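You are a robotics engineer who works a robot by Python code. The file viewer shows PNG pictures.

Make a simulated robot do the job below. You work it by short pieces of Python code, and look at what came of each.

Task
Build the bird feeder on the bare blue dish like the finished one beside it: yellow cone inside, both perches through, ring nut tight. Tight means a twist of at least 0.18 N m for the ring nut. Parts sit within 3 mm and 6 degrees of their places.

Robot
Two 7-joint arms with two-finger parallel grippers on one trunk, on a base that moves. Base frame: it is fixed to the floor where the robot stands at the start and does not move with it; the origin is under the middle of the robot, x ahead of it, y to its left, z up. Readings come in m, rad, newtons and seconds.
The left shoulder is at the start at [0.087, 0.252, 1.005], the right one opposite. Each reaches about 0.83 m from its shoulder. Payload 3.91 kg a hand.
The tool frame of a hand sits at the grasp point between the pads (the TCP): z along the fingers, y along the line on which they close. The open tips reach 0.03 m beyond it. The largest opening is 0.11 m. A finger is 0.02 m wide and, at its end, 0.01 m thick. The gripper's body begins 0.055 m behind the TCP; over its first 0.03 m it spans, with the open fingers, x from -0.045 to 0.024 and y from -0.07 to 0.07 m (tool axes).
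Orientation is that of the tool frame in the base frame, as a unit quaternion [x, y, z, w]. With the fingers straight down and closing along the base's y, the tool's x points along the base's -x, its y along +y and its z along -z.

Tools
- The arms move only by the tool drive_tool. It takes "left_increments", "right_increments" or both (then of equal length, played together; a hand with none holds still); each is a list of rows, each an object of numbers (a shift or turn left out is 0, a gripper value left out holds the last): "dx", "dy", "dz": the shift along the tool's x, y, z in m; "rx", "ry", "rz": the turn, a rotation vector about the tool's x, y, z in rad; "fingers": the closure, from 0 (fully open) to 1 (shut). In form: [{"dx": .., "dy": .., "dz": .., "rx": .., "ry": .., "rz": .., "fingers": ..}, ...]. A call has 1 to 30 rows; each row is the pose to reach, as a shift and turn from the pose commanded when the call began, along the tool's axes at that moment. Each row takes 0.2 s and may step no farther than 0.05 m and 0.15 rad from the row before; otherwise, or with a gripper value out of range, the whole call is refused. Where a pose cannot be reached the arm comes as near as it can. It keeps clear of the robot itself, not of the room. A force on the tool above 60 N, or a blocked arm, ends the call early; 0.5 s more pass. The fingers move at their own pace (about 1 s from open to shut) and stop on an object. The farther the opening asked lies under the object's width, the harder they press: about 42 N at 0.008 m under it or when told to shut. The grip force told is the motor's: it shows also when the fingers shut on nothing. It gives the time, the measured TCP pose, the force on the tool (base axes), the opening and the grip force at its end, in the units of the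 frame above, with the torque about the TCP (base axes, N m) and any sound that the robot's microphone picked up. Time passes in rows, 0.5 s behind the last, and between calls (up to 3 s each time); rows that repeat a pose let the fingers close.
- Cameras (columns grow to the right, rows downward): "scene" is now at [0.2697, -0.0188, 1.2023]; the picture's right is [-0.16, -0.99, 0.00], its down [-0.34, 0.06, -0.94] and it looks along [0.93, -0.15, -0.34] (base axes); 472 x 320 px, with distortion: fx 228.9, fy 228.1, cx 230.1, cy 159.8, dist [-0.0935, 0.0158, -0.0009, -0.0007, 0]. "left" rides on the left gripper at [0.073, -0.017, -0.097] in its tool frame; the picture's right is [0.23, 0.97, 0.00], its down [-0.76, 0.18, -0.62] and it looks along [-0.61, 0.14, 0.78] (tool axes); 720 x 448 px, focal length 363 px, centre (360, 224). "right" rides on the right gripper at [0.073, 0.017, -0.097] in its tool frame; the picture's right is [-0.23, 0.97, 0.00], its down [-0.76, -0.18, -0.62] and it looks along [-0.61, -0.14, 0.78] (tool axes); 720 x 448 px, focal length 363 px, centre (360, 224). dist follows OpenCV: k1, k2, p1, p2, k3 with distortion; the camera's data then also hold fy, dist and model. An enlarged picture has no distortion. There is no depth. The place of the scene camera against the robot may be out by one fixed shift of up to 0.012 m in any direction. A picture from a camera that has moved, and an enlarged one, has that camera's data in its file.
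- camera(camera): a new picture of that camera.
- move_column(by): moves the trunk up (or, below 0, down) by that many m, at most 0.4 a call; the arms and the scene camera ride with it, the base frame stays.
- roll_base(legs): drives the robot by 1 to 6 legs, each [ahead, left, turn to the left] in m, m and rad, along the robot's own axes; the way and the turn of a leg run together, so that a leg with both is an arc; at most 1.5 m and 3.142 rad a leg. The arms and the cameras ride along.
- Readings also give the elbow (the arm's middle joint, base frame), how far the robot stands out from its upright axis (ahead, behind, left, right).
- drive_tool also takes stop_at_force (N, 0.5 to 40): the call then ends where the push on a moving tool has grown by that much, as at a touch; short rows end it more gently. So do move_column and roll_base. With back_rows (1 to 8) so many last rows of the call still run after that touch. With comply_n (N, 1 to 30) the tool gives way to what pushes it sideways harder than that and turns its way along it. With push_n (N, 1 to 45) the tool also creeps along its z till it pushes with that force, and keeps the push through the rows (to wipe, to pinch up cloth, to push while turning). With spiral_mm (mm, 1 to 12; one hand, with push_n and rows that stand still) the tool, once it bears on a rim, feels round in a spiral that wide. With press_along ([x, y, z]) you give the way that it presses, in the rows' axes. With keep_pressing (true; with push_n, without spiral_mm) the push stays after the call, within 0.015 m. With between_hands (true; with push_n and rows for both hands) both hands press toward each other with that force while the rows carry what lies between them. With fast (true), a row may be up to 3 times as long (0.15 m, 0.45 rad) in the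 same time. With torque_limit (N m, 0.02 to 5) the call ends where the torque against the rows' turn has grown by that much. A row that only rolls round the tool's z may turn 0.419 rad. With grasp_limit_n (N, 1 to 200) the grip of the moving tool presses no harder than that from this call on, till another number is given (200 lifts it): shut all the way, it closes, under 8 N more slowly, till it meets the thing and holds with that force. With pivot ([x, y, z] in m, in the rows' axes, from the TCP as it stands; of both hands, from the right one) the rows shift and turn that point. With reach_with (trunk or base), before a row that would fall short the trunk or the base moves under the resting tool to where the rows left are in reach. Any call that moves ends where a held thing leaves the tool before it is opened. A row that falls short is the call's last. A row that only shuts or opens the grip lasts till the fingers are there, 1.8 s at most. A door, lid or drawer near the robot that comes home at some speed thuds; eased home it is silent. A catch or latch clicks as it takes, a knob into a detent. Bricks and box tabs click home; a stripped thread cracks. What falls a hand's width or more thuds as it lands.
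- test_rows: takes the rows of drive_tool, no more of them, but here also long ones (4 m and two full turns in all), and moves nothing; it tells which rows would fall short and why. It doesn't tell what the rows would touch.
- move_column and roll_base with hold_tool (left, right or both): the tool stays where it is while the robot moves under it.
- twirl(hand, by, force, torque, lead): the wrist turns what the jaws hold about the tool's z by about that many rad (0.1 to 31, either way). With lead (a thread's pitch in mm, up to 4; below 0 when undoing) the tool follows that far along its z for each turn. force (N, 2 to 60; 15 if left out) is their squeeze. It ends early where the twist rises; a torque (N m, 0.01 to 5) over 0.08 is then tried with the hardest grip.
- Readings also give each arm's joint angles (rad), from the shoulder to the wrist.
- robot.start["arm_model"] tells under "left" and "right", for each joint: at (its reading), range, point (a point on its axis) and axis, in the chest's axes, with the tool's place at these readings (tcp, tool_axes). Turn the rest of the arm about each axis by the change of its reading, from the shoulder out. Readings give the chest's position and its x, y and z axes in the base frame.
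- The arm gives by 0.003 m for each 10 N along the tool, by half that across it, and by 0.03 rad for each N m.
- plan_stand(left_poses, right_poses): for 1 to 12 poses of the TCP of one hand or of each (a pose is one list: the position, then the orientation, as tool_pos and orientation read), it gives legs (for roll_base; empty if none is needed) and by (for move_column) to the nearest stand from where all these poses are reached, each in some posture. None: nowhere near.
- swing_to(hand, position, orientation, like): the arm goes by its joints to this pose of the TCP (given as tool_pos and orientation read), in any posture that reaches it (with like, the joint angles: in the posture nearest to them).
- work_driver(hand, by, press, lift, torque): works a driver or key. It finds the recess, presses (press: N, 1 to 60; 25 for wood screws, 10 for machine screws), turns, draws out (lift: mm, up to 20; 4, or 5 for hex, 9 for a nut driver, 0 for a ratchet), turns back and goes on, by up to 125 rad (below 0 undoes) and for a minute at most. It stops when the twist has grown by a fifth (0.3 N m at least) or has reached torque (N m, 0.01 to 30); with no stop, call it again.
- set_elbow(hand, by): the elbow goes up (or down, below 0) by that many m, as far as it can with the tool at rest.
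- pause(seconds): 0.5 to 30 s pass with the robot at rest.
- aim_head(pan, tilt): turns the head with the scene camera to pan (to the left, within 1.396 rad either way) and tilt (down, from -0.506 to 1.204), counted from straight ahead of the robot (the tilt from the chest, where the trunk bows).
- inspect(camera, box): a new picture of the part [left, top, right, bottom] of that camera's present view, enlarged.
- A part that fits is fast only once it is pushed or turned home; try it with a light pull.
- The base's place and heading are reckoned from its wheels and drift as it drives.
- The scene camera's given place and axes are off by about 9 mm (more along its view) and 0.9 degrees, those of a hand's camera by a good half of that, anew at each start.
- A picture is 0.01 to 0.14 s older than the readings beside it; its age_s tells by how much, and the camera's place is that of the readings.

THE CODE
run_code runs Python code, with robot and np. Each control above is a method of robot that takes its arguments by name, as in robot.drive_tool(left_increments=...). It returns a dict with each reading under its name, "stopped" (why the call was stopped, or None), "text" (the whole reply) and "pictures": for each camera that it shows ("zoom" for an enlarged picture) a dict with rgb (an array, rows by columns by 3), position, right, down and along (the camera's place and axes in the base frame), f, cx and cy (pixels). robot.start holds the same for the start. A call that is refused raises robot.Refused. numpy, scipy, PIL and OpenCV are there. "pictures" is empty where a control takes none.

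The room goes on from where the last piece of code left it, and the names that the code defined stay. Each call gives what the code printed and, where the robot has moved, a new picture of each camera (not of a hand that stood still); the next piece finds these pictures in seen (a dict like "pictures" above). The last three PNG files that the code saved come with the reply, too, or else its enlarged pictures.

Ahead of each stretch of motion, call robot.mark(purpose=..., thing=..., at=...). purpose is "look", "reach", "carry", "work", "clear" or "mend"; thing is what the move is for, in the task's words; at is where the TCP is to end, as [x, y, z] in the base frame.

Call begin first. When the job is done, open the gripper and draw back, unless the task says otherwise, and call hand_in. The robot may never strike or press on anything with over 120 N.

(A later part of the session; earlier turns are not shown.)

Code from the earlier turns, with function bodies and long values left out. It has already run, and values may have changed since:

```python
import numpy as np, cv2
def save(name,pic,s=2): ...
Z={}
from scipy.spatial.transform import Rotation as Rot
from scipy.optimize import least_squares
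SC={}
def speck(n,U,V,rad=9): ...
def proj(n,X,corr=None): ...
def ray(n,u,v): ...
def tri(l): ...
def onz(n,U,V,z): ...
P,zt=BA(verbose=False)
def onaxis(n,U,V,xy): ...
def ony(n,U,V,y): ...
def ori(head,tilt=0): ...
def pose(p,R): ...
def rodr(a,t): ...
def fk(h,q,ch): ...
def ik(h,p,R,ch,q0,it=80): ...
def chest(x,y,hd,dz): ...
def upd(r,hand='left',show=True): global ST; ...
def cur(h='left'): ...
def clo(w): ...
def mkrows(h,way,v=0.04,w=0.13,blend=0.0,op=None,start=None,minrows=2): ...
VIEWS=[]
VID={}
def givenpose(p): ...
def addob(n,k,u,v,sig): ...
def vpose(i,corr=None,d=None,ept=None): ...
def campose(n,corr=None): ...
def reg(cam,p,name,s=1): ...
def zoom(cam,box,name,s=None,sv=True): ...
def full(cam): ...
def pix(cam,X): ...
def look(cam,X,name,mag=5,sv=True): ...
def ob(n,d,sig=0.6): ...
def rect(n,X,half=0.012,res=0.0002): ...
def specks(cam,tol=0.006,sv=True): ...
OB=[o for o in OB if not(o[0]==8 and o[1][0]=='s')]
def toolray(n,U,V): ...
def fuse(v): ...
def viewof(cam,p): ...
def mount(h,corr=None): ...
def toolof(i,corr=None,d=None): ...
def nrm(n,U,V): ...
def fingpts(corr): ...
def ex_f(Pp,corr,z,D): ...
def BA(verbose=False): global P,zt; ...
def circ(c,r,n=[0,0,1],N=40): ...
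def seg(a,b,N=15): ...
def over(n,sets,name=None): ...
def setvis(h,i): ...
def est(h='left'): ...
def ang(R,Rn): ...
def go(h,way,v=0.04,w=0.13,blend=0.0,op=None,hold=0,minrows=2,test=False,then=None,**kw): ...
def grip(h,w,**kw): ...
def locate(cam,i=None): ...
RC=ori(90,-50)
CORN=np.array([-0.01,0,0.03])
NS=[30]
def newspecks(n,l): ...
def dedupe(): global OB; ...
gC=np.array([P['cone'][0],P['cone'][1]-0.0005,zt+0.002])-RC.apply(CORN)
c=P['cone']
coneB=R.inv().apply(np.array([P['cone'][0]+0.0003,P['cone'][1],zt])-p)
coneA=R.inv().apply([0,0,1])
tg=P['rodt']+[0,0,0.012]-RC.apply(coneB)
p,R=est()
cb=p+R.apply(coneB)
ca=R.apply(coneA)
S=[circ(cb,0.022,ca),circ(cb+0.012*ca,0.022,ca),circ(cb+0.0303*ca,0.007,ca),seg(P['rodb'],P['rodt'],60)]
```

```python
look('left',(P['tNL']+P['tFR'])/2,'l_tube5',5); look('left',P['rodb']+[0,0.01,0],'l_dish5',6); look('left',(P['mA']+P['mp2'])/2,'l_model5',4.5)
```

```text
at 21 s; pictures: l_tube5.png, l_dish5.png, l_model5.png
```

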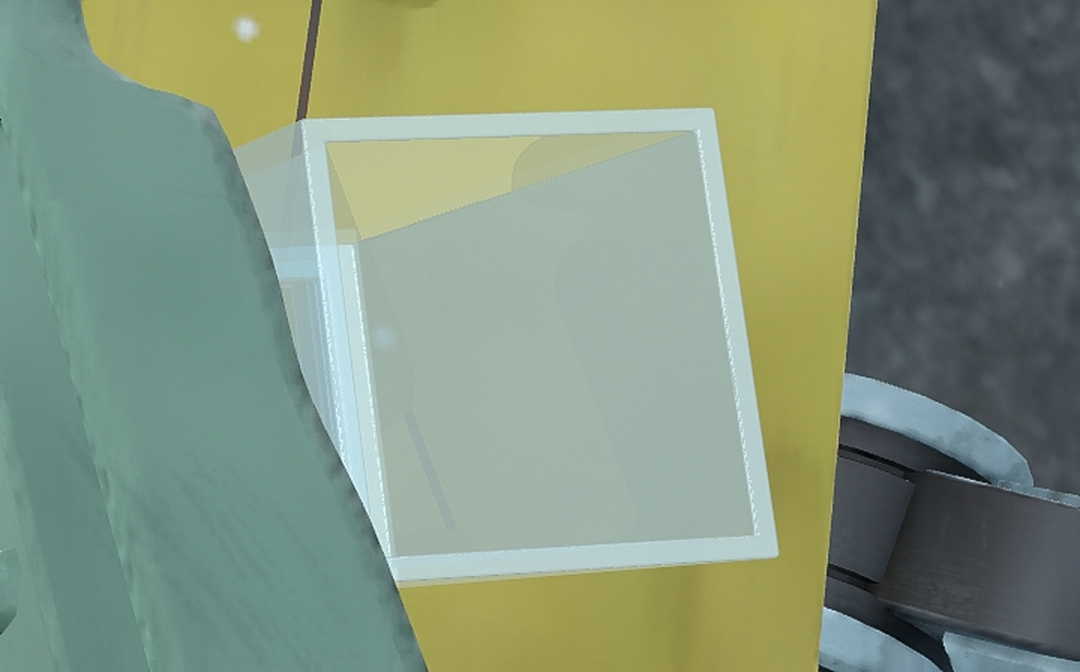

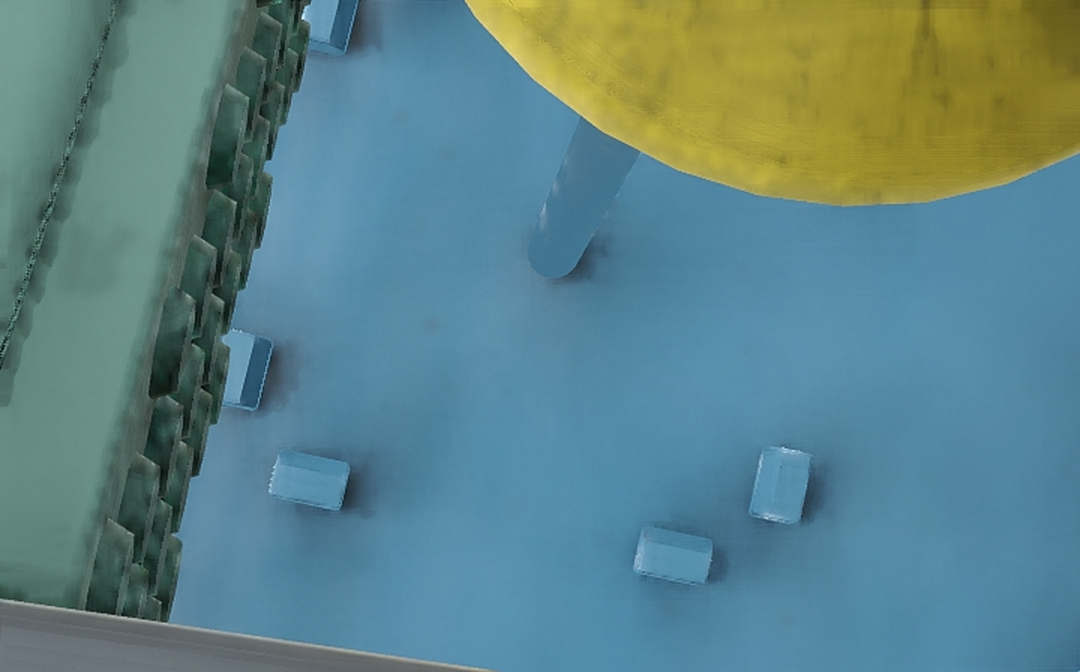

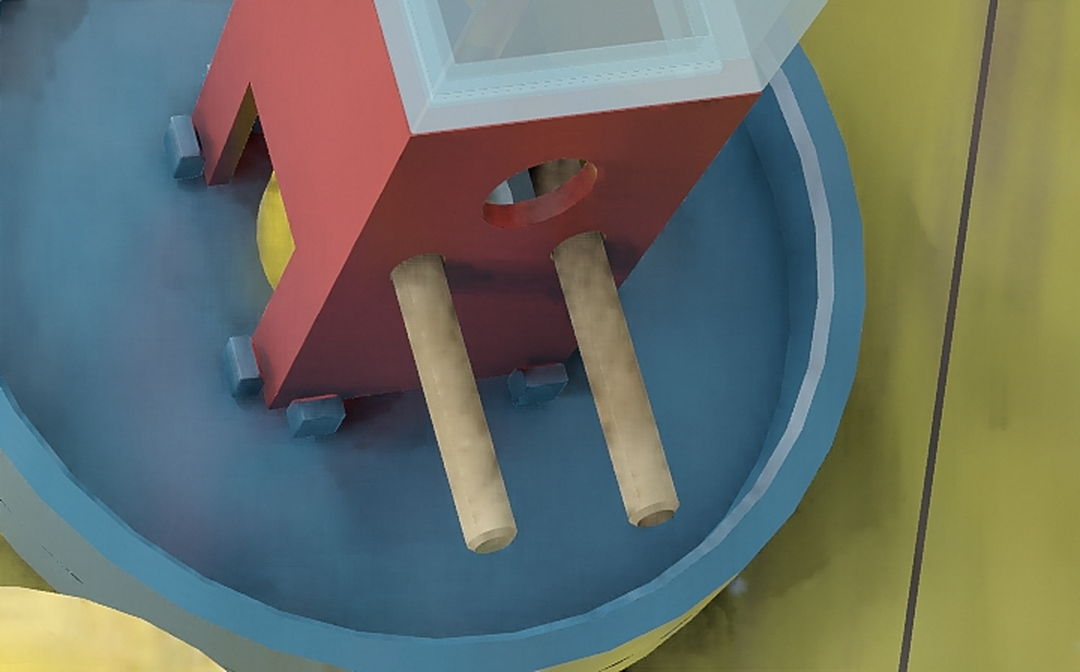

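```python
ob('l_tube5',dict(tFR=(302,120),tNR=(714,108),tNL=(779,557)))
ob('l_dish5',dict(rodb=(553,253)),0.8); ob('l_model5',dict(mA=(411,135),mB=(762,92),mp1=(493,545),mp2=(655,519)))
CT=nrm('s_cone5',522,86); CH=nrm('l_cone5',617,193.5)
def ex_c(Pp,corr,z,D):
    o,R=vpose(10,corr,D[10]); d=R@CH; t=(Pp['cone'][2]-o[2])/d[2]
    o,R=vpose(11,corr,D[11]); X=o+R@CH*t; o,R=vpose(7,corr,D[7]); q=(X-o)@R
    return (q[:2]/q[2]-CT[:2])/0.0005
EXTRA=[ex_f,ex_c]
BA(['cone','rodb','rodt'])
p,Rt=toolof(10); coneB=Rt.T@(np.array([P['cone'][0]+0.0003,P['cone'][1],zt])-p); coneA=Rt.T@[0,0,1]
setvis('left',11); p,R=est(); print(p,ang(R,RC),'cone bottom - rod top',(p+R.apply(coneB)-P['rodt'])*1000,R.apply(coneA))
```

```text
bad []
extra [ 0.3 -0.2]
scene [ 0.0062  0.0101  0.0036 -0.0123 -0.0046 -0.0141] sd [0.0006 0.0006 0.0007 0.0007 0.001  0.0008]
left [ 0.0025  0.0002  0.0016 -0.0039  0.0028  0.0025] sd [0.0002 0.0002 0.0004 0.0007 0.0007 0.001 ]
right [ 0.0012  0.0007  0.0068 -0.0044  0.0046 -0.0015] sd [0.0008 0.0007 0.0007 0.001  0.0011 0.0012]
view d rms [0.0004 0.0005 0.0007 0.0007 0.0006 0.0003] last [ 0.0007 -0.0001  0.0006  0.001   0.0012  0.0001]
zt 0.799 0.0005 rms 0.58
cone [ 0.7801 -0.0045  0.8292] [0.0004 0.0004 0.0005]
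rodb [ 0.7315 -0.2883  0.8131] [0.0005 0.0005 0.0007]
rodt [ 0.7315 -0.2882  1.0367] [0.0005 0.0005 0.0005]
[ 0.7294 -0.2727  1.0783] [0.06 0.16 0.06] cone bottom - rod top [-2.0121 -0.2131 12.197 ] [0.0014 0.0012 1.    ]
at 21 s; pictures: none, as the robot has not moved
```

```python
tg=P['rodt']-RC.apply(coneB)
r=go('left',[(tg+[0,0,0.004],RC,0.004),(tg+[0,0,-0.036],RC,0.005)],stop_at_force=3)
full('left'); p,R=est(); look('left',P['rodt'],'l_cone6',4); look('scene',P['rodt']-[0,0,0.02],'s_cone6',5)
over('s_cone6',[seg(P['rodb'],P['rodt'],60)],'s_cone6')
```

```text
t 23.4 stopped: stopped in row 8 (left hand): the force on the tool changed by as much as was asked; the commanded pose now lies on the row's line, as far along as the tool got {"left joints allow a turn about the tool's z of": [2.443, -4.363], 'stopped in row 8 (left hand)': "the force on the tool changed by as much as was asked; the commanded pose now lies on the row's line, as far along as the tool got"}
  left [0.7328, -0.2727, 1.0532] [0.642, -0.641, 0.298, 0.299] F [0.2, 0.1, -0.9] T [0.02, -0.02, 0.0] open 0.0418 grip 20.2 q [2.229, 0.759, -1.55, 1.553, -0.988, 0.946, -0.646]
  read-target mm [ 1.4 -0.2 23.1] deg [0.09 0.11 0.04]
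at 23 s; pictures: scene, left, l_cone6.png, s_cone6.png
```

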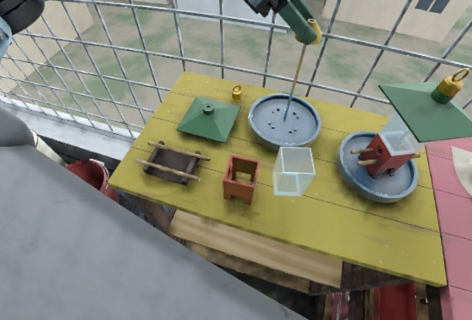

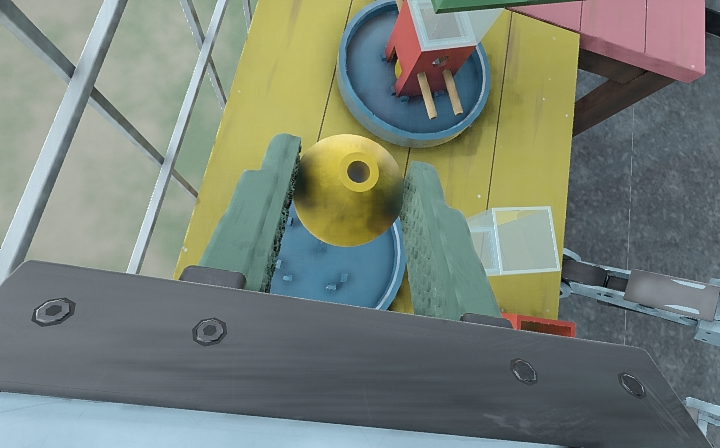

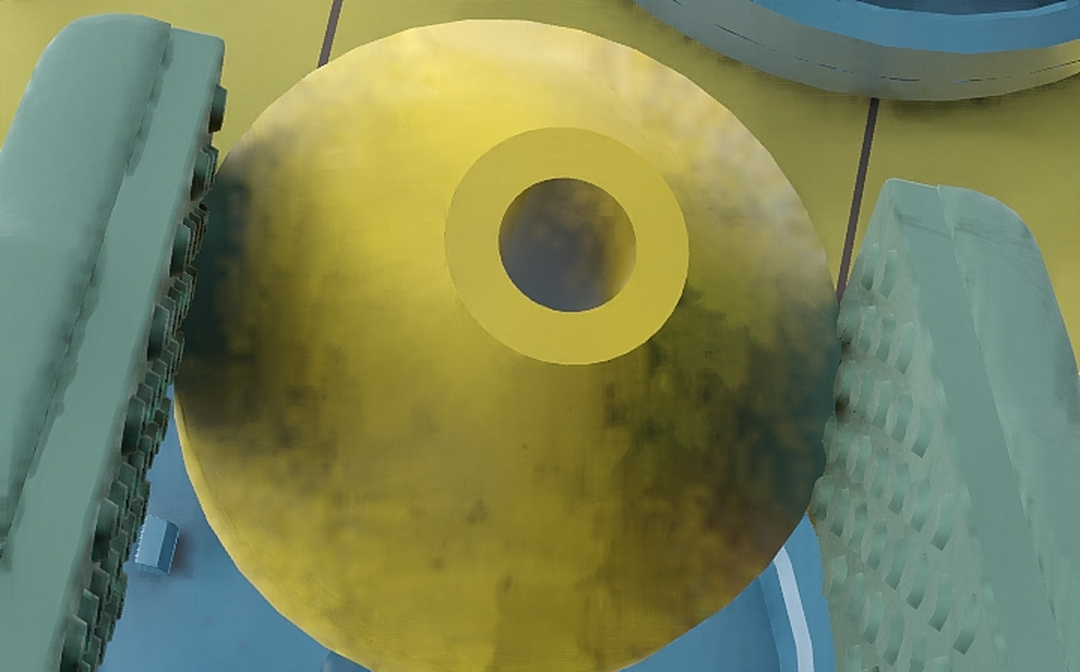

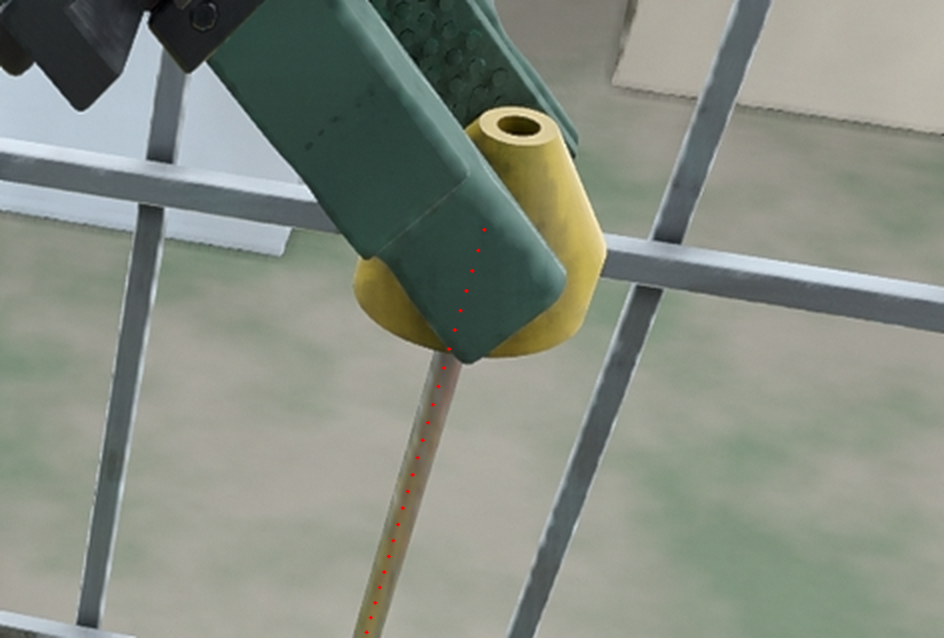

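```python
REF={}
def setref(n,ks):
    for k in ks:
        o=[o for o in OB if o[0]==VID[n] and o[1]==k][-1]; p=Z[n]; REF[k]=(n,(o[2]*p['f']+p['cx'])*SC[n],(o[3]*p['f']+p['cy'])*SC[n])
def track(cam,ks=None,tol=0.004,half=0.004):
    W,H=(472,320) if cam=='scene' else (720,448); out=[]
    for k in (ks or REF):
        u,v=pix(cam,P[k])
        if not(8<u<W-8 and 8<v<H-8): continue
        n,U,V=REF[k]; X=onz(n,U,V,P[k][2]); res=0.0001; t,_=rect(n,X,half,res); look(cam,P[k],'tmp',5,sv=False); a,Wd=rect('tmp',X,half+tol,res)
        m=cv2.matchTemplate(a,t,cv2.TM_CCOEFF_NORMED); i,j=np.unravel_index(m.argmax(),m.shape)
        if m.max()<0.88 or i in(0,m.shape[0]-1) or j in (0,m.shape[1]-1): out.append((k,'no',round(float(m.max()),2))); continue
        sub=lambda a,b,c:0.5*(a-c)/(a-2*b+c); dx=(j+sub(*m[i,j-1:j+2]))*res-tol; dy=(i+sub(*m[i-1:i+2,j]))*res-tol
        addob('tmp',k,*proj('tmp',X+[dx,dy,0]),0.6); out.append((k,round(float(dx)*1000,1),round(float(dy)*1000,1),round(float(m.max()),2)))
    print(out); dedupe()
setref('l_tube5',['tNR','tNL']); setref('l_model5',['mA','mB','mp1','mp2']); setref('l_dish5',['rodb'])
newspecks('left_full',[(187,222),(217,121),(546,44)]) if False else None
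specks('left',tol=0.004); track('left'); locate('left')
p,R=est(); print(ang(R,RC),'cone bottom - rod top',(p+R.apply(coneB)-P['rodt'])*1000)
cb=p+R.apply(coneB); ca=R.apply(coneA)
S=[circ(cb,0.022,ca),circ(cb+0.012*ca,0.022,ca),circ(cb+0.0303*ca,0.007,ca),seg(P['rodb'],P['rodt'],60)]
over('l_cone6',S); over('s_cone6',S)
```

```text
left view 13 [('s19', [0.9, 1.0])]
[('tNR', 0.7, 0.8, 1.0), ('tNL', 'no', 0.76), ('mA', 0.7, 1.1, 1.0), ('mB', 'no', 0.81), ('mp1', 0.8, 1.2, 0.98), ('mp2', 0.7, 1.0, 0.95), ('rodb', 0.4, 1.0, 0.93)]
locate 13 6 [ 0.0001 -0.0005  0.      0.0011  0.0015  0.0008] max res 2.3
  vision-est mm [-0.18 -0.63  0.4 ] [ 0.03  0.06 -0.02] tool [ 0.7326 -0.2733  1.0536]
[0.13 0.17 0.02] cone bottom - rod top [  1.1688  -0.7647 -12.5446]
at 23 s; pictures: l_cone6_o.png, s_cone6_o.png
```

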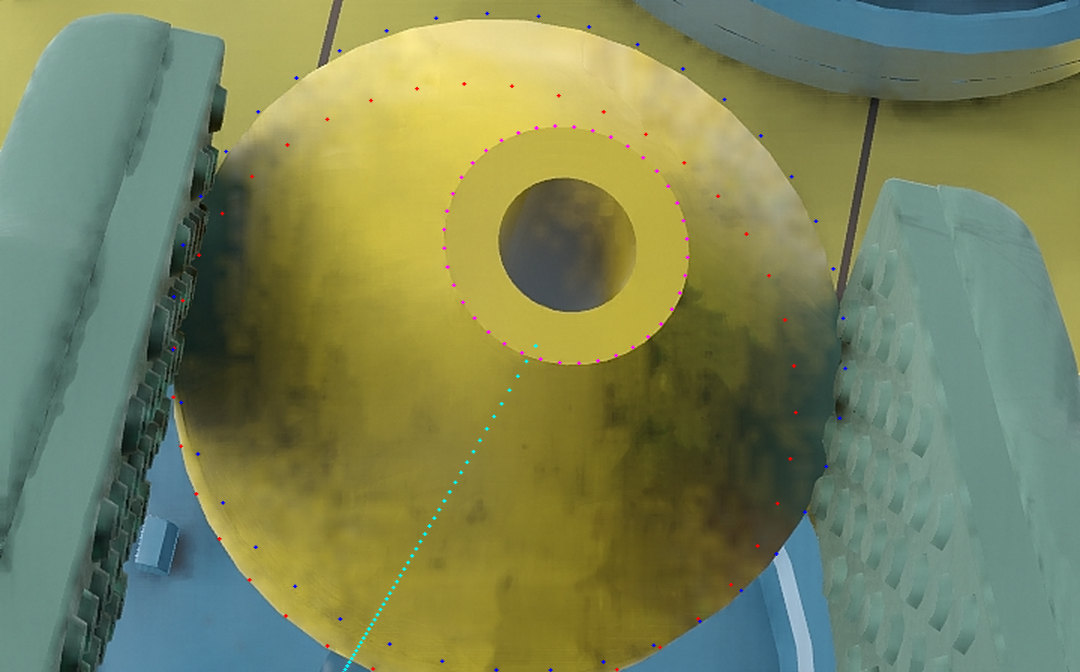

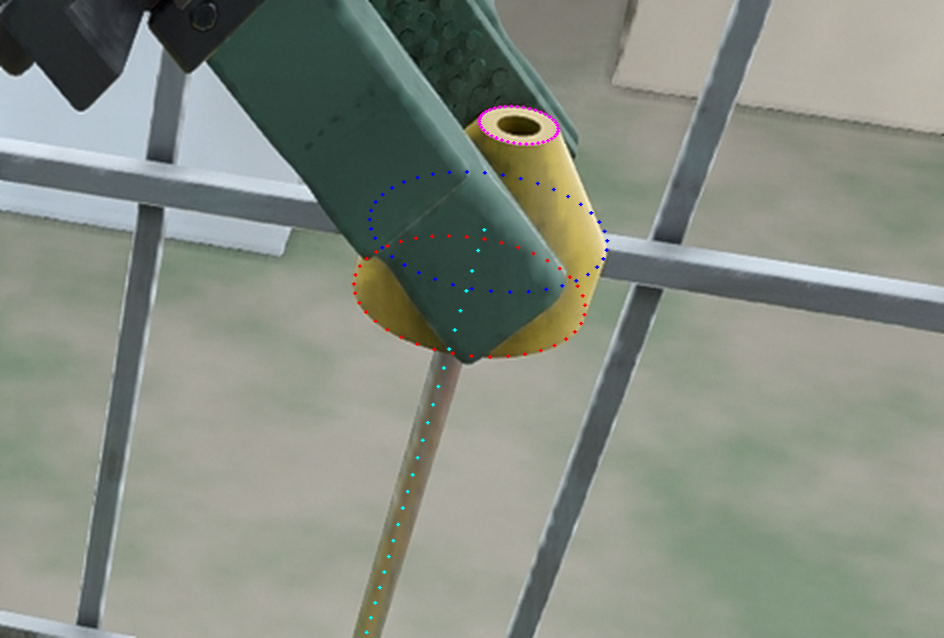

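```python
tg=P['rodb']-RC.apply(coneB); p,R=est()
r=go('left',[([tg[0],tg[1],p[2]-0.005],RC,0.004),([tg[0],tg[1],0.93],RC,0.01)],stop_at_force=5)
specks('left',tol=0.004); track('left'); locate('left')
p,R=est(); print(ang(R,RC),'cone bottom - rod base',(p+R.apply(coneB)-P['rodb'])*1000)
look('left',p+R.apply(coneB)+[0,0,0.03],'l_cone7',3)
```

```text
t 29.1 stopped: None {"left joints allow a turn about the tool's z of": [2.269, -4.712]}
  left [0.7324, -0.2712, 0.931] [0.641, -0.64, 0.298, 0.3] F [-1.4, -0.2, 1.0] T [0.0, 0.02, 0.02] open 0.0418 grip 20.2 q [2.018, 0.771, -1.604, 1.571, -1.051, 0.77, -0.78]
  read-target mm [1.1 1.4 1. ] deg [-0.05  0.18  0.  ]
left view 14 [('s19', [0.2, 0.3])]
[('tNR', 'no', 0.8), ('mp1', 1.1, 1.0, 0.9), ('mp2', 'no', 0.88), ('rodb', 'no', 0.55)]
locate 14 2 [ 0.0006 -0.0007 -0.0005  0.0012 -0.0022  0.0053] max res 5.3
  vision-est mm [0.72 0.06 1.02] [-0.03 -0.12 -0.25] tool [ 0.7324 -0.2721  0.9314]
[-0.05 -0.03 -0.24] cone bottom - rod base [ 1.0417  0.5259 88.8754]
at 29 s; pictures: scene, left, l_cone7.png
```

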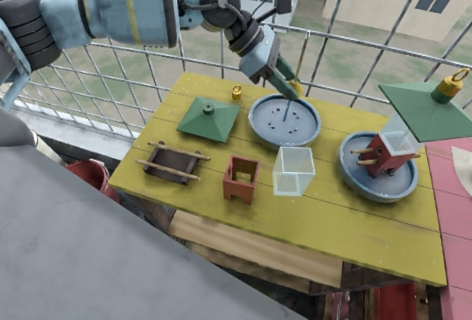

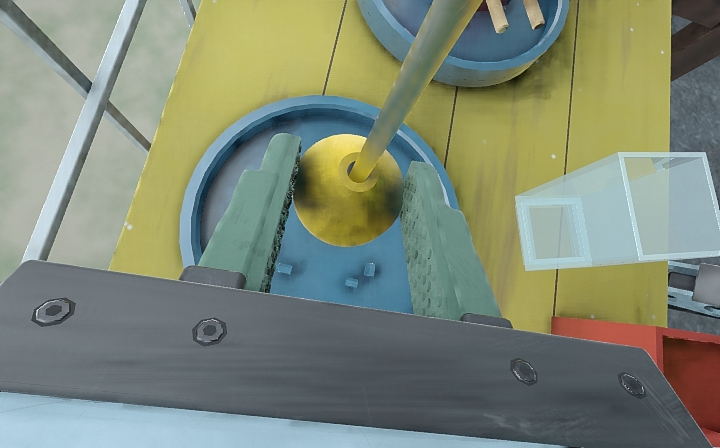

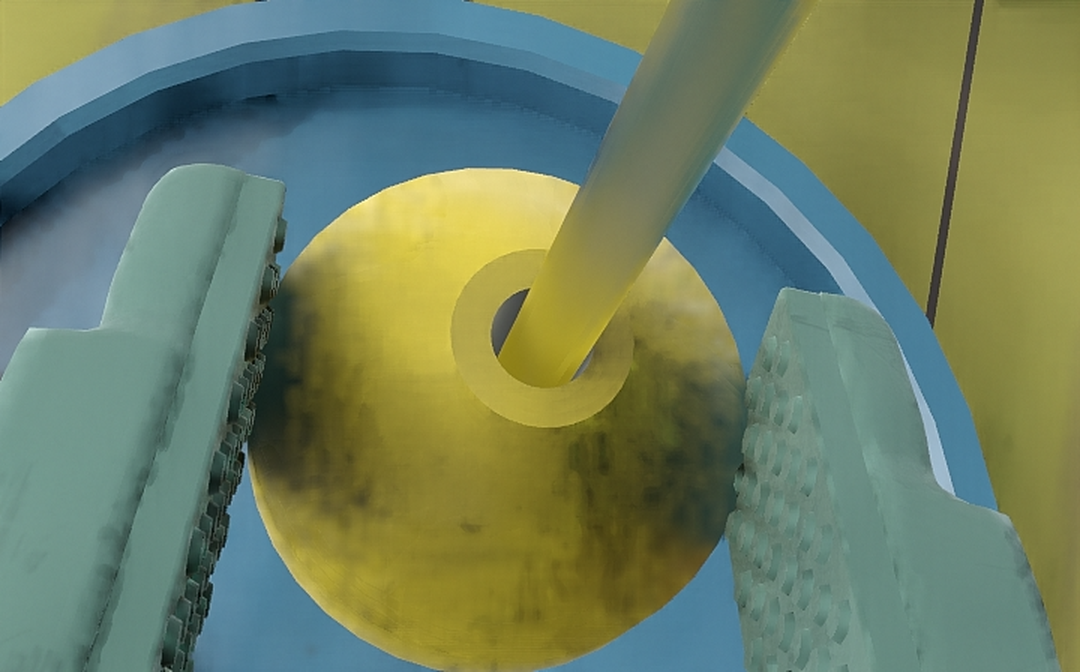

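```python
OB=[o for o in OB if o[0]!=14]
p,R=est(); t2=np.array([p[0]-0.0007,p[1]-0.0003,tg[2]])
r=go('left',[(t2+[0,0,0.008],R)],v=0.016)
r=go('left',[(t2+[0,0,-0.0012],R)],v=0.002,stop_at_force=3,hold=2)
specks('left',tol=0.004); locate('left')
p,R=est(); print(ang(R,RC),'cone bottom - rod base',(p+R.apply(coneB)-P['rodb'])*1000)
look('left',p+R.apply(coneB)+[0,0,0.02],'l_cone8',2.5); look('scene',P['rodb']+[0,0.03,0.02],'s_cone8',4)
```

```text
t 31.0 stopped: None {"left joints allow a turn about the tool's z of": [2.094, -4.887]}
  left [0.7309, -0.2734, 0.85] [0.641, -0.641, 0.298, 0.299] F [0.1, -0.1, -0.7] T [0.03, -0.01, 0.01] open 0.0413 grip 20.0 q [1.859, 0.74, -1.604, 1.508, -1.077, 0.684, -0.894]
  read-target mm [-0.8 -1.  -0.5] deg [0.11 0.1  0.21]
t 32.9 stopped: None {'left_mean force': [0.12, -0.07, 2.64], 'right_mean force': [-0.14, 0.39, 0.31], "left joints allow a turn about the tool's z of": [2.094, -4.887]}
  left [0.7328, -0.273, 0.8416] [0.642, -0.64, 0.299, 0.299] F [0.3, -1.0, 1.8] T [-0.01, -0.01, -0.04] open 0.0413 grip 20.4 q [1.841, 0.733, -1.6, 1.494, -1.077, 0.679, -0.911]
  read-target mm [ 1.1 -0.6  0.3] deg [0.04 0.1  0.39]
left view 15 [('s19', [0.3, 0.1])]
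locate 15 1 [ 0.0001  0.     -0.0001  0.      0.0001  0.    ] max res 0.2
  vision-est mm [-0.74 -0.53  0.48] [0.02 0.12 0.17] tool [ 0.7314 -0.2731  0.8419]
[-0.01  0.14  0.12] cone bottom - rod base [-0.0084 -0.4993 -0.6152]
at 33 s; pictures: scene, left, l_cone8.png, s_cone8.png
```

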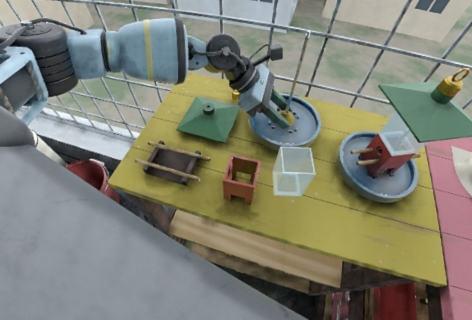

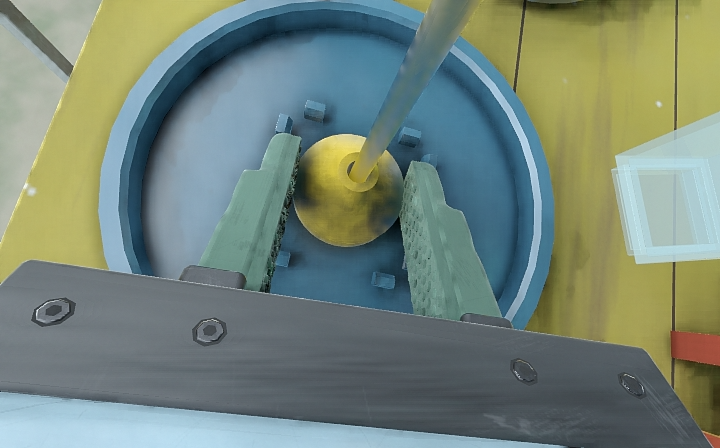

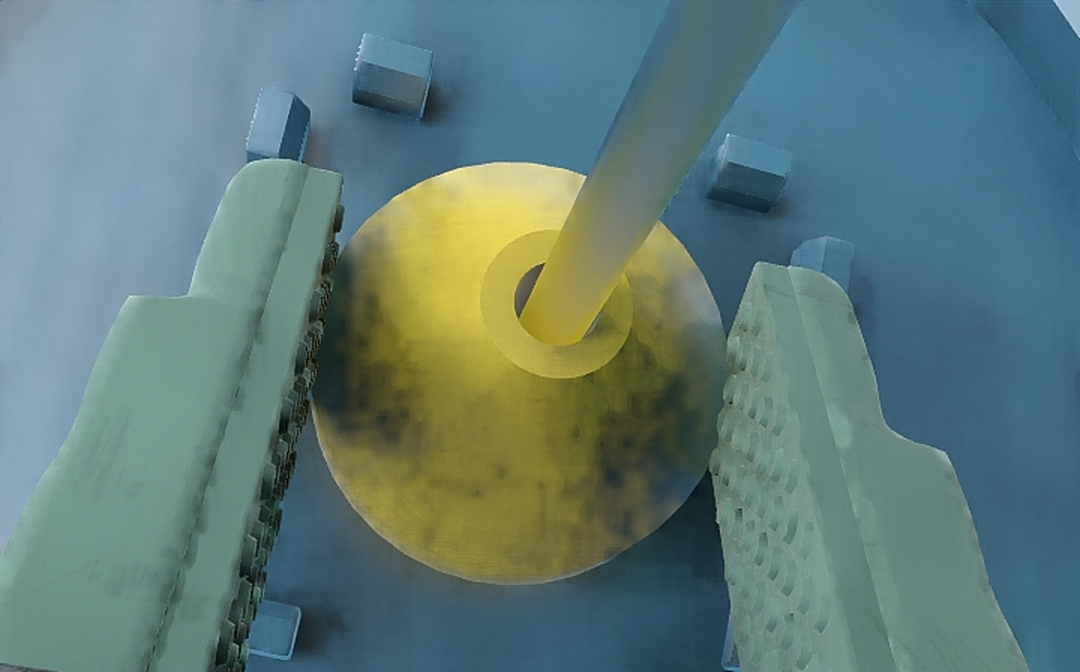

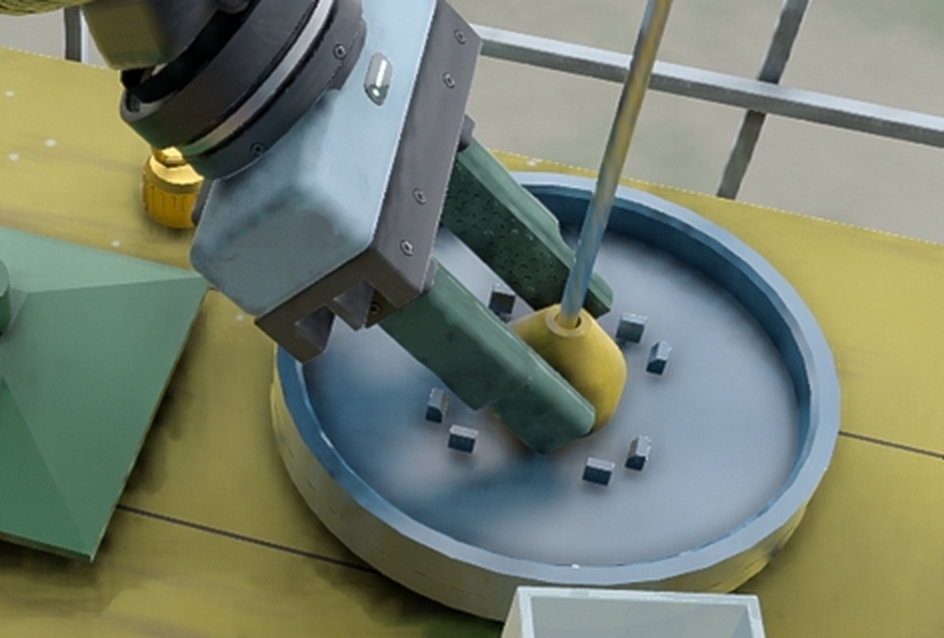

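```python
newspecks('left_full',[(31,191)])
specks('left',tol=0.003); specks('scene',tol=0.003); dedupe()
def sq(ks):
    A=np.array([P[k] for k in ks]); c=A.mean(0); z=(A[:,0]-c[0])+1j*(A[:,1]-c[1]); return c,np.degrees(np.angle(-(z**4).sum())/4),np.abs(z).mean()*2**.5
hc,hy,hw=sq(['rNL','rNR','rFL','rFR']); print(hc,hy,hw)
RH=ori(90+hy,-50); gH=np.array([hc[0],hc[1],zt+0.055])-RH.apply([0,0,0.012]); p,R=est()
way=[(p-R.apply([0,0,0.07])+[0,0,0.02],R,0.025),(gH-RH.apply([0,0,0.10]),RH),(gH-RH.apply([0,0,0.05]),RH,0.02)]
go('left',way,blend=1.2,op=0.08,test=True)
robot.mark(purpose='clear',thing='yellow cone',at=way[0][0].tolist())
grip('left',0.056)
robot.mark(purpose='reach',thing='red housing',at=gH.tolist())
go('left',way,blend=1.2,op=0.08)
specks('left',tol=0.004); locate('left')
look('left',hc-[0,0,0.03],'l_red9',2); look('scene',P['rodb'],'s_dish9',6)
```

```text
left view 15 [('s19', [0.0, 0.0])]
scene view 12 [('s1', [-1.2, 0.2]), ('s12', [-1.4, 0.1]), ('s13', [-1.3, 0.4]), ('s14', [-1.4, -0.0]), ('s15', [-1.4, -0.2]), ('s19', [-1.4, -0.3]), ('s2', [-1.2, 0.2]), ('s3', [-1.1, 0.2]), ('s30', [-1.1, 0.2]), ('s31', [-1.1, 0.1]), ('s32', [-1.0, 0.1]), ('s36', [-1.3, -0.0]), ('s4', [-1.1, 0.2]), ('s5', [-1.1, 0.2])]
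[ 0.5281 -0.2264  0.8792] 0.13237953896483587 0.055892546047374495
13 every row is in reach
t 33.7 stopped: None {'left_mean force': [0.45, 0.24, 0.79], 'right_mean force': [-0.26, -0.17, -0.15], "left joints allow a turn about the tool's z of": [2.094, -4.887]}
  left [0.7324, -0.2729, 0.8403] [-0.639, 0.642, -0.3, -0.3] F [0.2, -0.3, 0.4] T [-0.03, 0.02, -0.01] open 0.0563 grip 0.1 q [1.834, 0.73, -1.593, 1.489, -1.07, 0.682, -0.927]
t 36.8 stopped: None {"left joints allow a turn about the tool's z of": [2.618, -3.316]}
  left [0.5278, -0.1775, 0.8912] [-0.638, 0.642, -0.3, -0.3] F [0.1, -1.0, 0.2] T [-0.01, 0.01, 0.0] open 0.0804 grip 0.1 q [1.923, 1.288, -1.726, 2.4, -1.573, 0.541, -0.349]
  read-target mm [-0.2  1.4 -2.7] deg [-0.23 -0.14 -0.43]
left view 16 []
locate 16 0 [0. 0. 0. 0. 0. 0.] max res 0.0
  vision-est mm [-0.89  1.11 -1.48] [-0.05 -0.04 -0.1 ] tool [ 0.527  -0.1773  0.8915]
at 37 s; pictures: scene, left, l_red9.png, s_dish9.png
```

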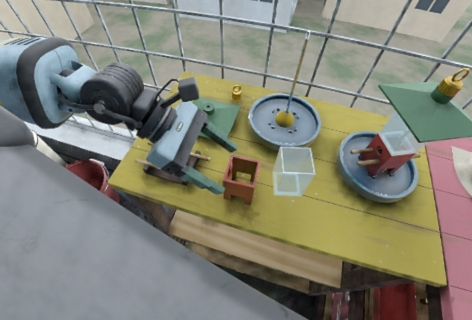

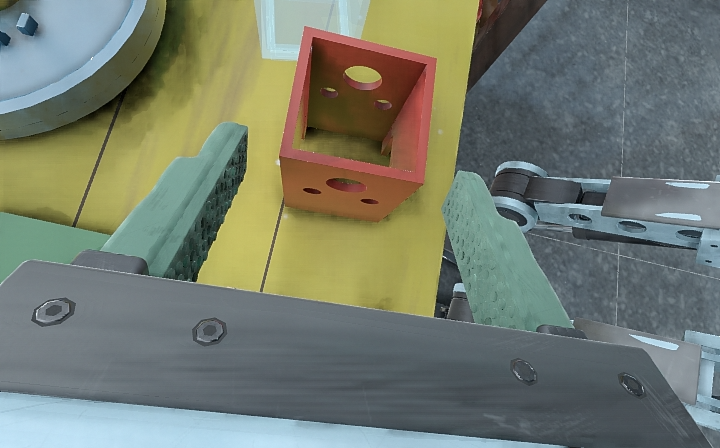

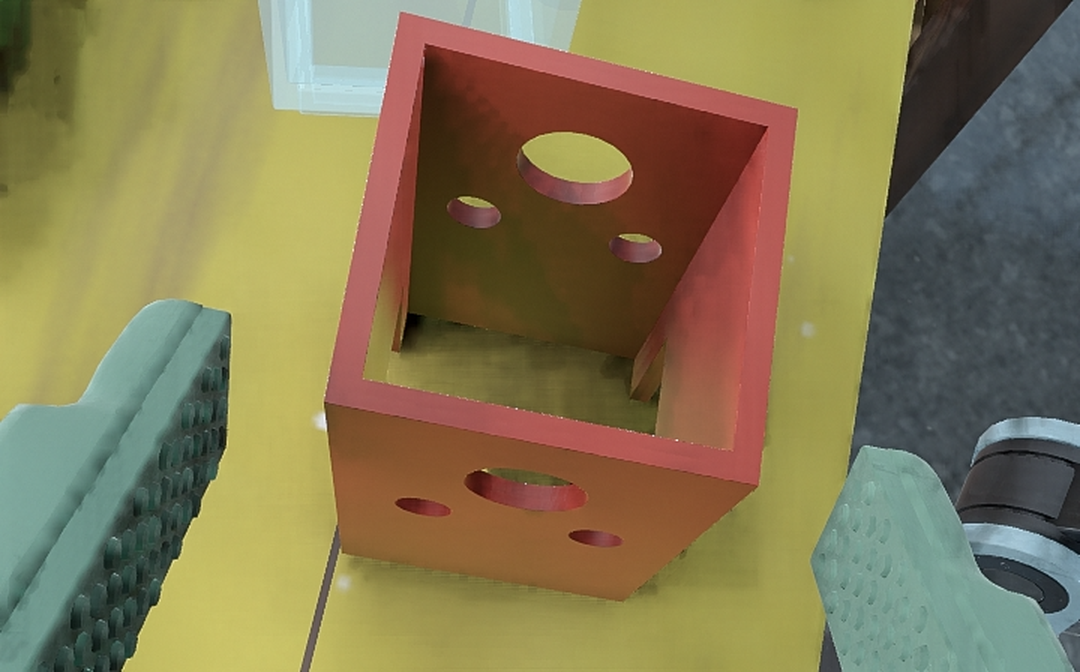

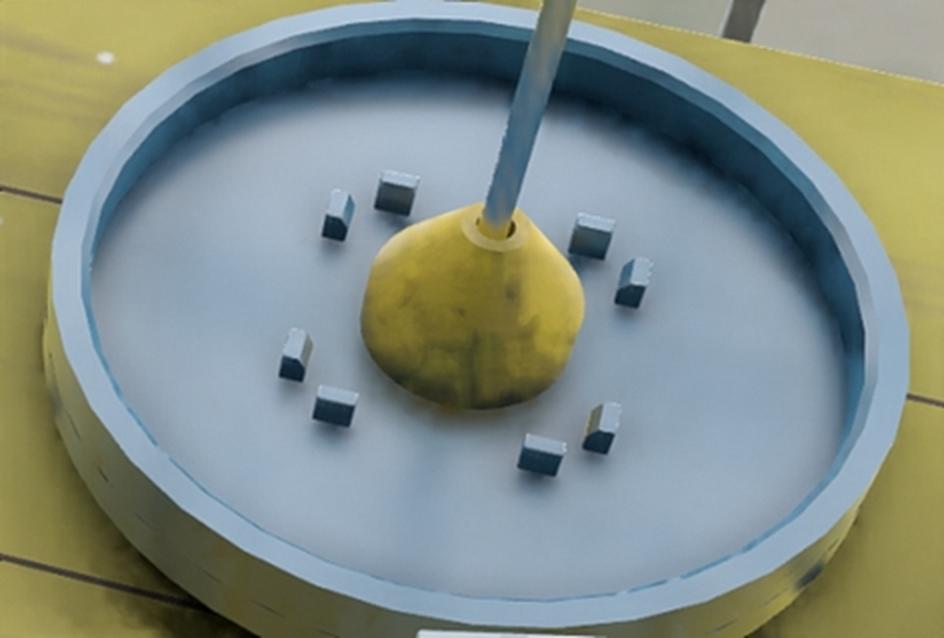

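```python
ob('l_red9',dict(rFR=(400,11.5),rNR=(798,110),rNL=(758,485),rFL=(326,402),rbFL=(342,553),rbNL=(623,601)))
ob('l_red9',dict(hF=(423.5,507.5),hN=(595.5,539),hF2=(474,212),hN2=(636,248))); ob('l_red2',dict(hF=(369.5,236.5),hN=(552,285.5))); ob('red0',dict(hN=(345,387),hF=(282,266),hF2=(509,237))); ob('l_red',dict(hF2=(568,331)))
specks('scene',tol=0.003); dedupe()
BA(['rodb','rodt','hF','hN','hF2']); setvis('left',16); print(est()[0],ang(est()[1],RH))
hc,hy,hw=sq(['rNL','rNR','rFL','rFR']); print(hc,hy,hw)
yy=P['hF2'][1]; print('hole dia',np.linalg.norm(ony('l_red9',447,207,yy)-ony('l_red9',501,217,yy)),np.linalg.norm(ony('l_red9',396,504,P['hF'][1])-ony('l_red9',451,511,P['hF'][1])))
L=np.array([onz('s_dish9',*q,P['rodb'][2]+0.0035) for q in [(541,455),(335,407),(295,355),(338,215),(397,193),(592,237),(634,283),(602,428)]]); c=L.mean(0); z=(L[:,0]-c[0])+1j*(L[:,1]-c[1]); print(c,np.degrees(np.angle(-(z**4).sum())/4))
L=np.array([onz('l_cone8',*q,P['rodb'][2]) for q in [(351,103),(420,119),(706,199),(768,213)]]); print(L-P['rodb'],np.degrees(np.arctan(np.polyfit(L[:,0],L[:,1],1)[0])))
```

```text
scene view 12 [('s12', [-1.4, 0.1]), ('s13', [-1.4, 0.4]), ('s14', [-1.5, 0.0]), ('s15', [-1.5, -0.2]), ('s19', [-1.5, -0.2]), ('s30', [-1.2, 0.2]), ('s31', [-1.2, 0.2]), ('s32', [-1.1, 0.2]), ('s36', [-1.4, 0.0]), ('s4', [-1.1, 0.2]), ('s5', [-1.1, 0.2]), ('s6', [-1.3, 0.1]), ('s8', [-1.1, 0.0]), ('s9', [-1.3, 0.1])]
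bad [((1, 'mp1'), [3.8, -1.0]), ((1, 'mp2'), [3.5, -1.0])]
extra [ 0.3 -0.2]
scene [ 0.0063  0.0098  0.0039 -0.0125 -0.0046 -0.0143] sd [0.0005 0.0006 0.0006 0.0006 0.0009 0.0008]
left [ 0.0025  0.0003  0.0016 -0.0034  0.0028  0.0026] sd [0.0002 0.0002 0.0004 0.0007 0.0007 0.0009]
right [ 0.0007  0.0011  0.0069 -0.004   0.0049 -0.0016] sd [0.0007 0.0007 0.0007 0.0009 0.0011 0.0011]
view d rms [0.0004 0.0005 0.0006 0.0006 0.0006 0.0004] last [-0.0004 -0.0004 -0.0003  0.0005 -0.0008  0.0008]
zt 0.7988 0.0005 rms 0.57
hF [ 0.542  -0.1983  0.8409] [0.0003 0.0003 0.0005]
hF2 [ 0.5421 -0.2508  0.8407] [0.0004 0.0004 0.0006]
hN [ 0.514  -0.1983  0.8409] [0.0004 0.0003 0.0005]
rodb [ 0.7313 -0.2882  0.8129] [0.0003 0.0004 0.0006]
rodt [ 0.7314 -0.2881  1.0366] [0.0004 0.0004 0.0004]
[ 0.5276 -0.1776  0.8917] [-0.19 -0.17 -0.34]
[ 0.528  -0.2264  0.879 ] 0.18374127829020523 0.05597228332994052
hole dia 0.00918386790534634 0.008858248871971366
[ 0.7313 -0.2884  0.8164] -3.099800854263215
[[ 0.0233 -0.0299  0.    ]
 [ 0.0154 -0.0298  0.    ]
 [-0.0191 -0.0277  0.    ]
 [-0.0268 -0.0276  0.    ]] -2.915639697211398
at 37 s; pictures: 262_zoom.png, 263_zoom.png, 264_zoom.png
```

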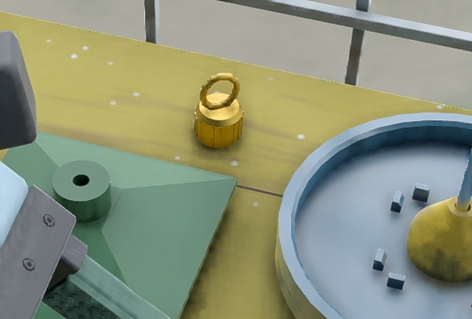

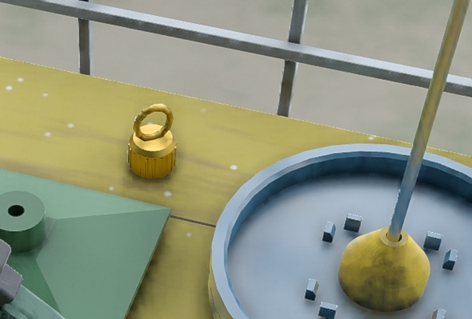

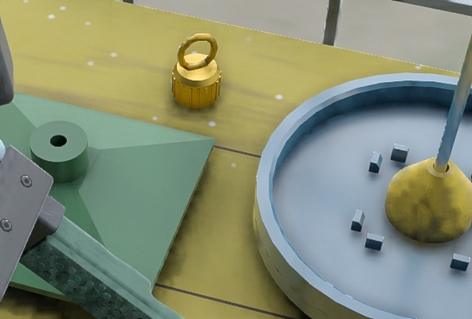

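```python
RH=ori(90+hy,-50); gH=np.array([hc[0],hc[1],zt+0.055])-RH.apply([0,0,0.012])
go('left',[(gH,RH)],v=0.016,op=0.074)
grip('left',0.0,grasp_limit_n=20)
specks('left',tol=0.004); locate('left')
def boxpts(c,R,w,h,N=12):
    C=[np.array(c)+R.apply([sx*w/2,sy*w/2,0]) for sx,sy in [(1,1),(1,-1),(-1,-1),(-1,1)]]; up=R.apply([0,0,h])
    return np.vstack([seg(C[i]+up,C[(i+1)%4]+up,N) for i in range(4)]+[seg(C[i],C[(i+1)%4],N) for i in range(4)]+[seg(C[i],C[i]+up,N) for i in range(4)])
RZ=lambda a:Rot.from_euler('z',a,degrees=True)
look('left',hc-[0,0,0.005],'l_red10',1.55); over('l_red10',[boxpts([hc[0],hc[1],zt],RZ(hy),0.056,0.08)],'l_red10')
```

```text
t 38.1 stopped: None {"left joints allow a turn about the tool's z of": [4.014, -3.142]}
  left [0.528, -0.216, 0.8623] [0.64, -0.64, 0.302, 0.299] F [-0.9, 0.1, 0.5] T [0.02, -0.04, 0.0] open 0.0735 grip 0.2 q [1.888, 1.133, -1.785, 2.349, -1.847, 0.478, -0.096]
  read-target mm [0.1 1.2 0.8] deg [-0.3  -0.22 -0.08]
t 39.7 stopped: None {'left_mean force': [0.06, 0.0, 0.07], 'right_mean force': [0.26, -0.04, -0.09], "left joints allow a turn about the tool's z of": [4.014, -3.142]}
  left [0.5279, -0.2159, 0.8623] [0.641, -0.64, 0.301, 0.298] F [-0.1, -0.5, 0.4] T [-0.01, 0.01, 0.0] open 0.0558 grip 17.4 q [1.887, 1.133, -1.784, 2.349, -1.847, 0.48, -0.094]
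left view 17 [('s14', [0.4, 0.1])]
locate 17 1 [ 0.0004  0.     -0.     -0.      0.0002 -0.    ] max res 0.6
  vision-est mm [-0.31  1.02  1.11] [-0.02 -0.03  0.07] tool [ 0.5276 -0.2158  0.8629]
at 40 s; pictures: scene, left, l_red10.png
```

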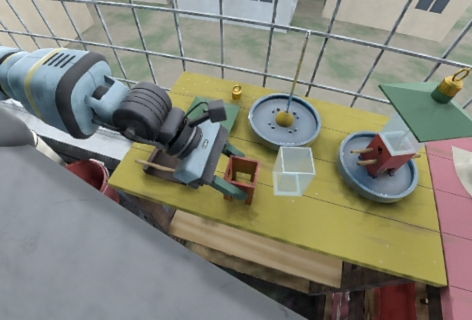

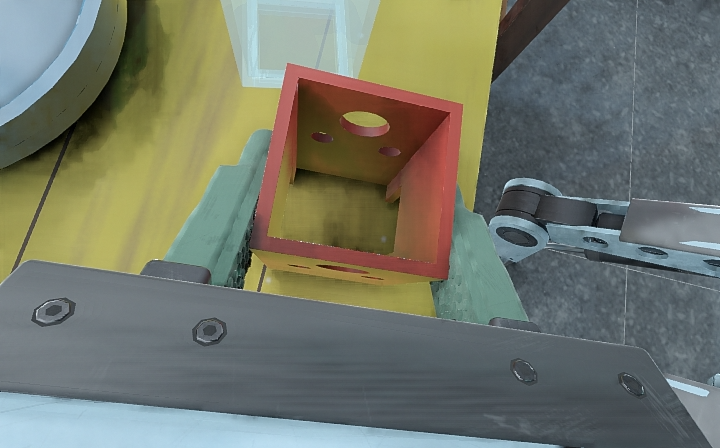

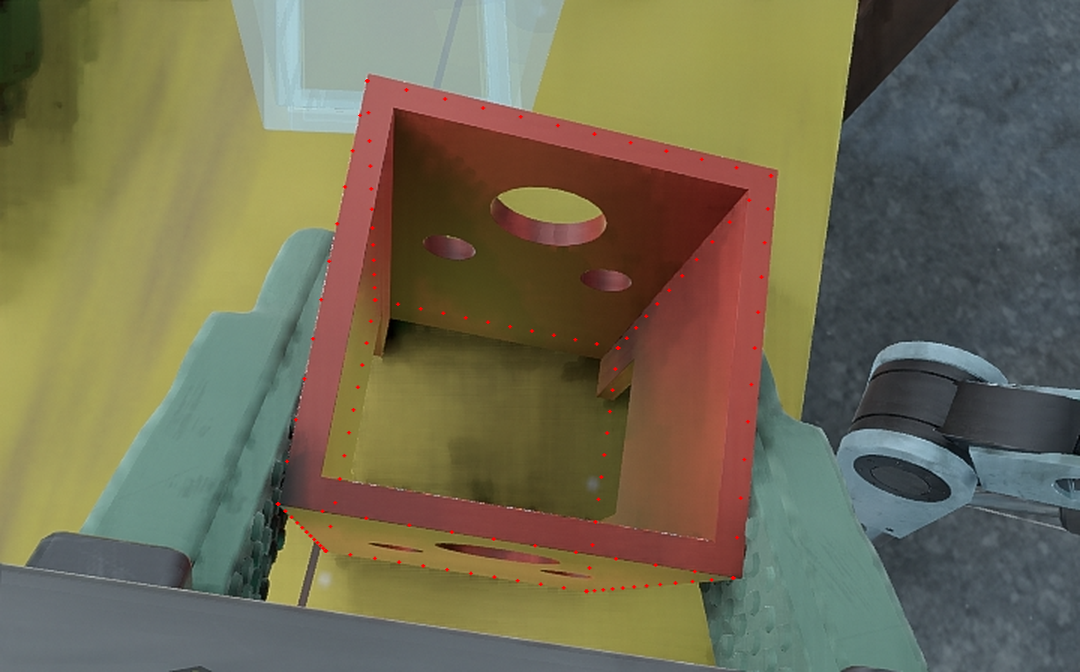

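```python
def pnp(n,l,c0,R0):
    X=np.array([a for a,b in l],float); uv=np.array([b for a,b in l])/SC[n]
    s=least_squares(lambda x:(proj(n,c0+x[:3]+(Rot.from_rotvec(x[3:])*R0).apply(X))-uv).ravel(),np.zeros(6),x_scale=0.001); print('pnp res',np.abs(s.fun).max().round(2),s.x)
    return c0+s.x[:3],Rot.from_rotvec(s.x[3:])*R0
a=0.028
c,Rb=pnp('l_red10',[((a,-a,.08),(369,74)),((-a,-a,.08),(778,171)),((-a,a,.08),(743,578)),((a,a,.08),(280,505)),((a,a,0),(329,552)),((-a,a,0),(588,591)),((.014,-.024,.042),(449,247.5)),((-.014,-.024,.042),(606,280))],np.array([hc[0],hc[1],zt]),RZ(hy))
p,R=est(); hB=R.inv().apply(c-p); hR=R.inv()*Rb; print(hB,(hR.inv()).as_euler('zyx',degrees=True))
DY=-3.1; RD=RZ(DY)*hR.inv(); tD=P['rodb']-RD.apply(hB); top=P['rodt'][2]-P['rodb'][2]
robot.mark(purpose='carry',thing='red housing',at=tD.tolist())
way=[(p+[0.005,0.005,0.07],R,0.03),(tD+[-0.095,0.03,top+0.025],RD),(tD+[-0.02,0.005,top+0.03],RD,0.03),(tD+[0,0,top+0.012],RD,0.014)]
go('left',way,blend=1.0,test=True)
go('left',way,blend=1.0)
specks('left',tol=0.004); track('left'); locate('left')
p,R=est(); print(ang(R,RD),'housing bottom - rod top',(p+R.apply(hB)-P['rodt'])*1000)
look('left',p+R.apply(hB)+[0,0,0.075],'l_red11',1.55); over('l_red11',[boxpts(p+R.apply(hB),R*hR,0.056,0.08),seg(P['rodb'],P['rodt'],30)],'l_red11')
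```

```text
pnp res 1.63 [-0.0002  0.      0.0017 -0.0014 -0.0027  0.0047]
[-0.0411  0.0001  0.0481] [ 90.1454  -0.1878 129.909 ]
14 every row is in reach
t 43.0 stopped: None {"left joints allow a turn about the tool's z of": [2.443, -4.363]}
  left [0.7307, -0.2799, 1.1095] [-0.623, 0.658, -0.289, -0.308] F [1.1, 0.3, -1.1] T [0.0, 0.01, 0.01] open 0.0558 grip 17.1 q [2.255, 0.698, -1.422, 1.454, -0.972, 1.112, -0.644]
  read-target mm [-1.3 -2.2 -1.5] deg [0.12 0.18 0.12]
left view 18 []
[('tNR', 0.1, 0.6, 1.0), ('tNL', 0.1, 0.5, 0.99), ('mA', 'no', 0.84), ('mB', 'no', 0.86), ('mp1', 'no', 0.11), ('mp2', 'no', 0.64), ('rodb', 'no', 0.36)]
locate 18 2 [ 0.0001 -0.0004 -0.      0.0004  0.0001 -0.0001] max res 0.6
  vision-est mm [-0.99 -1.55 -0.44] [0.07 0.1  0.04] tool [ 0.7305 -0.28    1.11  ]
[0.13 0.19 0.1 ] housing bottom - rod top [-1.7189 -2.3123 11.0126]
at 43 s; pictures: scene, left, l_red11.png
```

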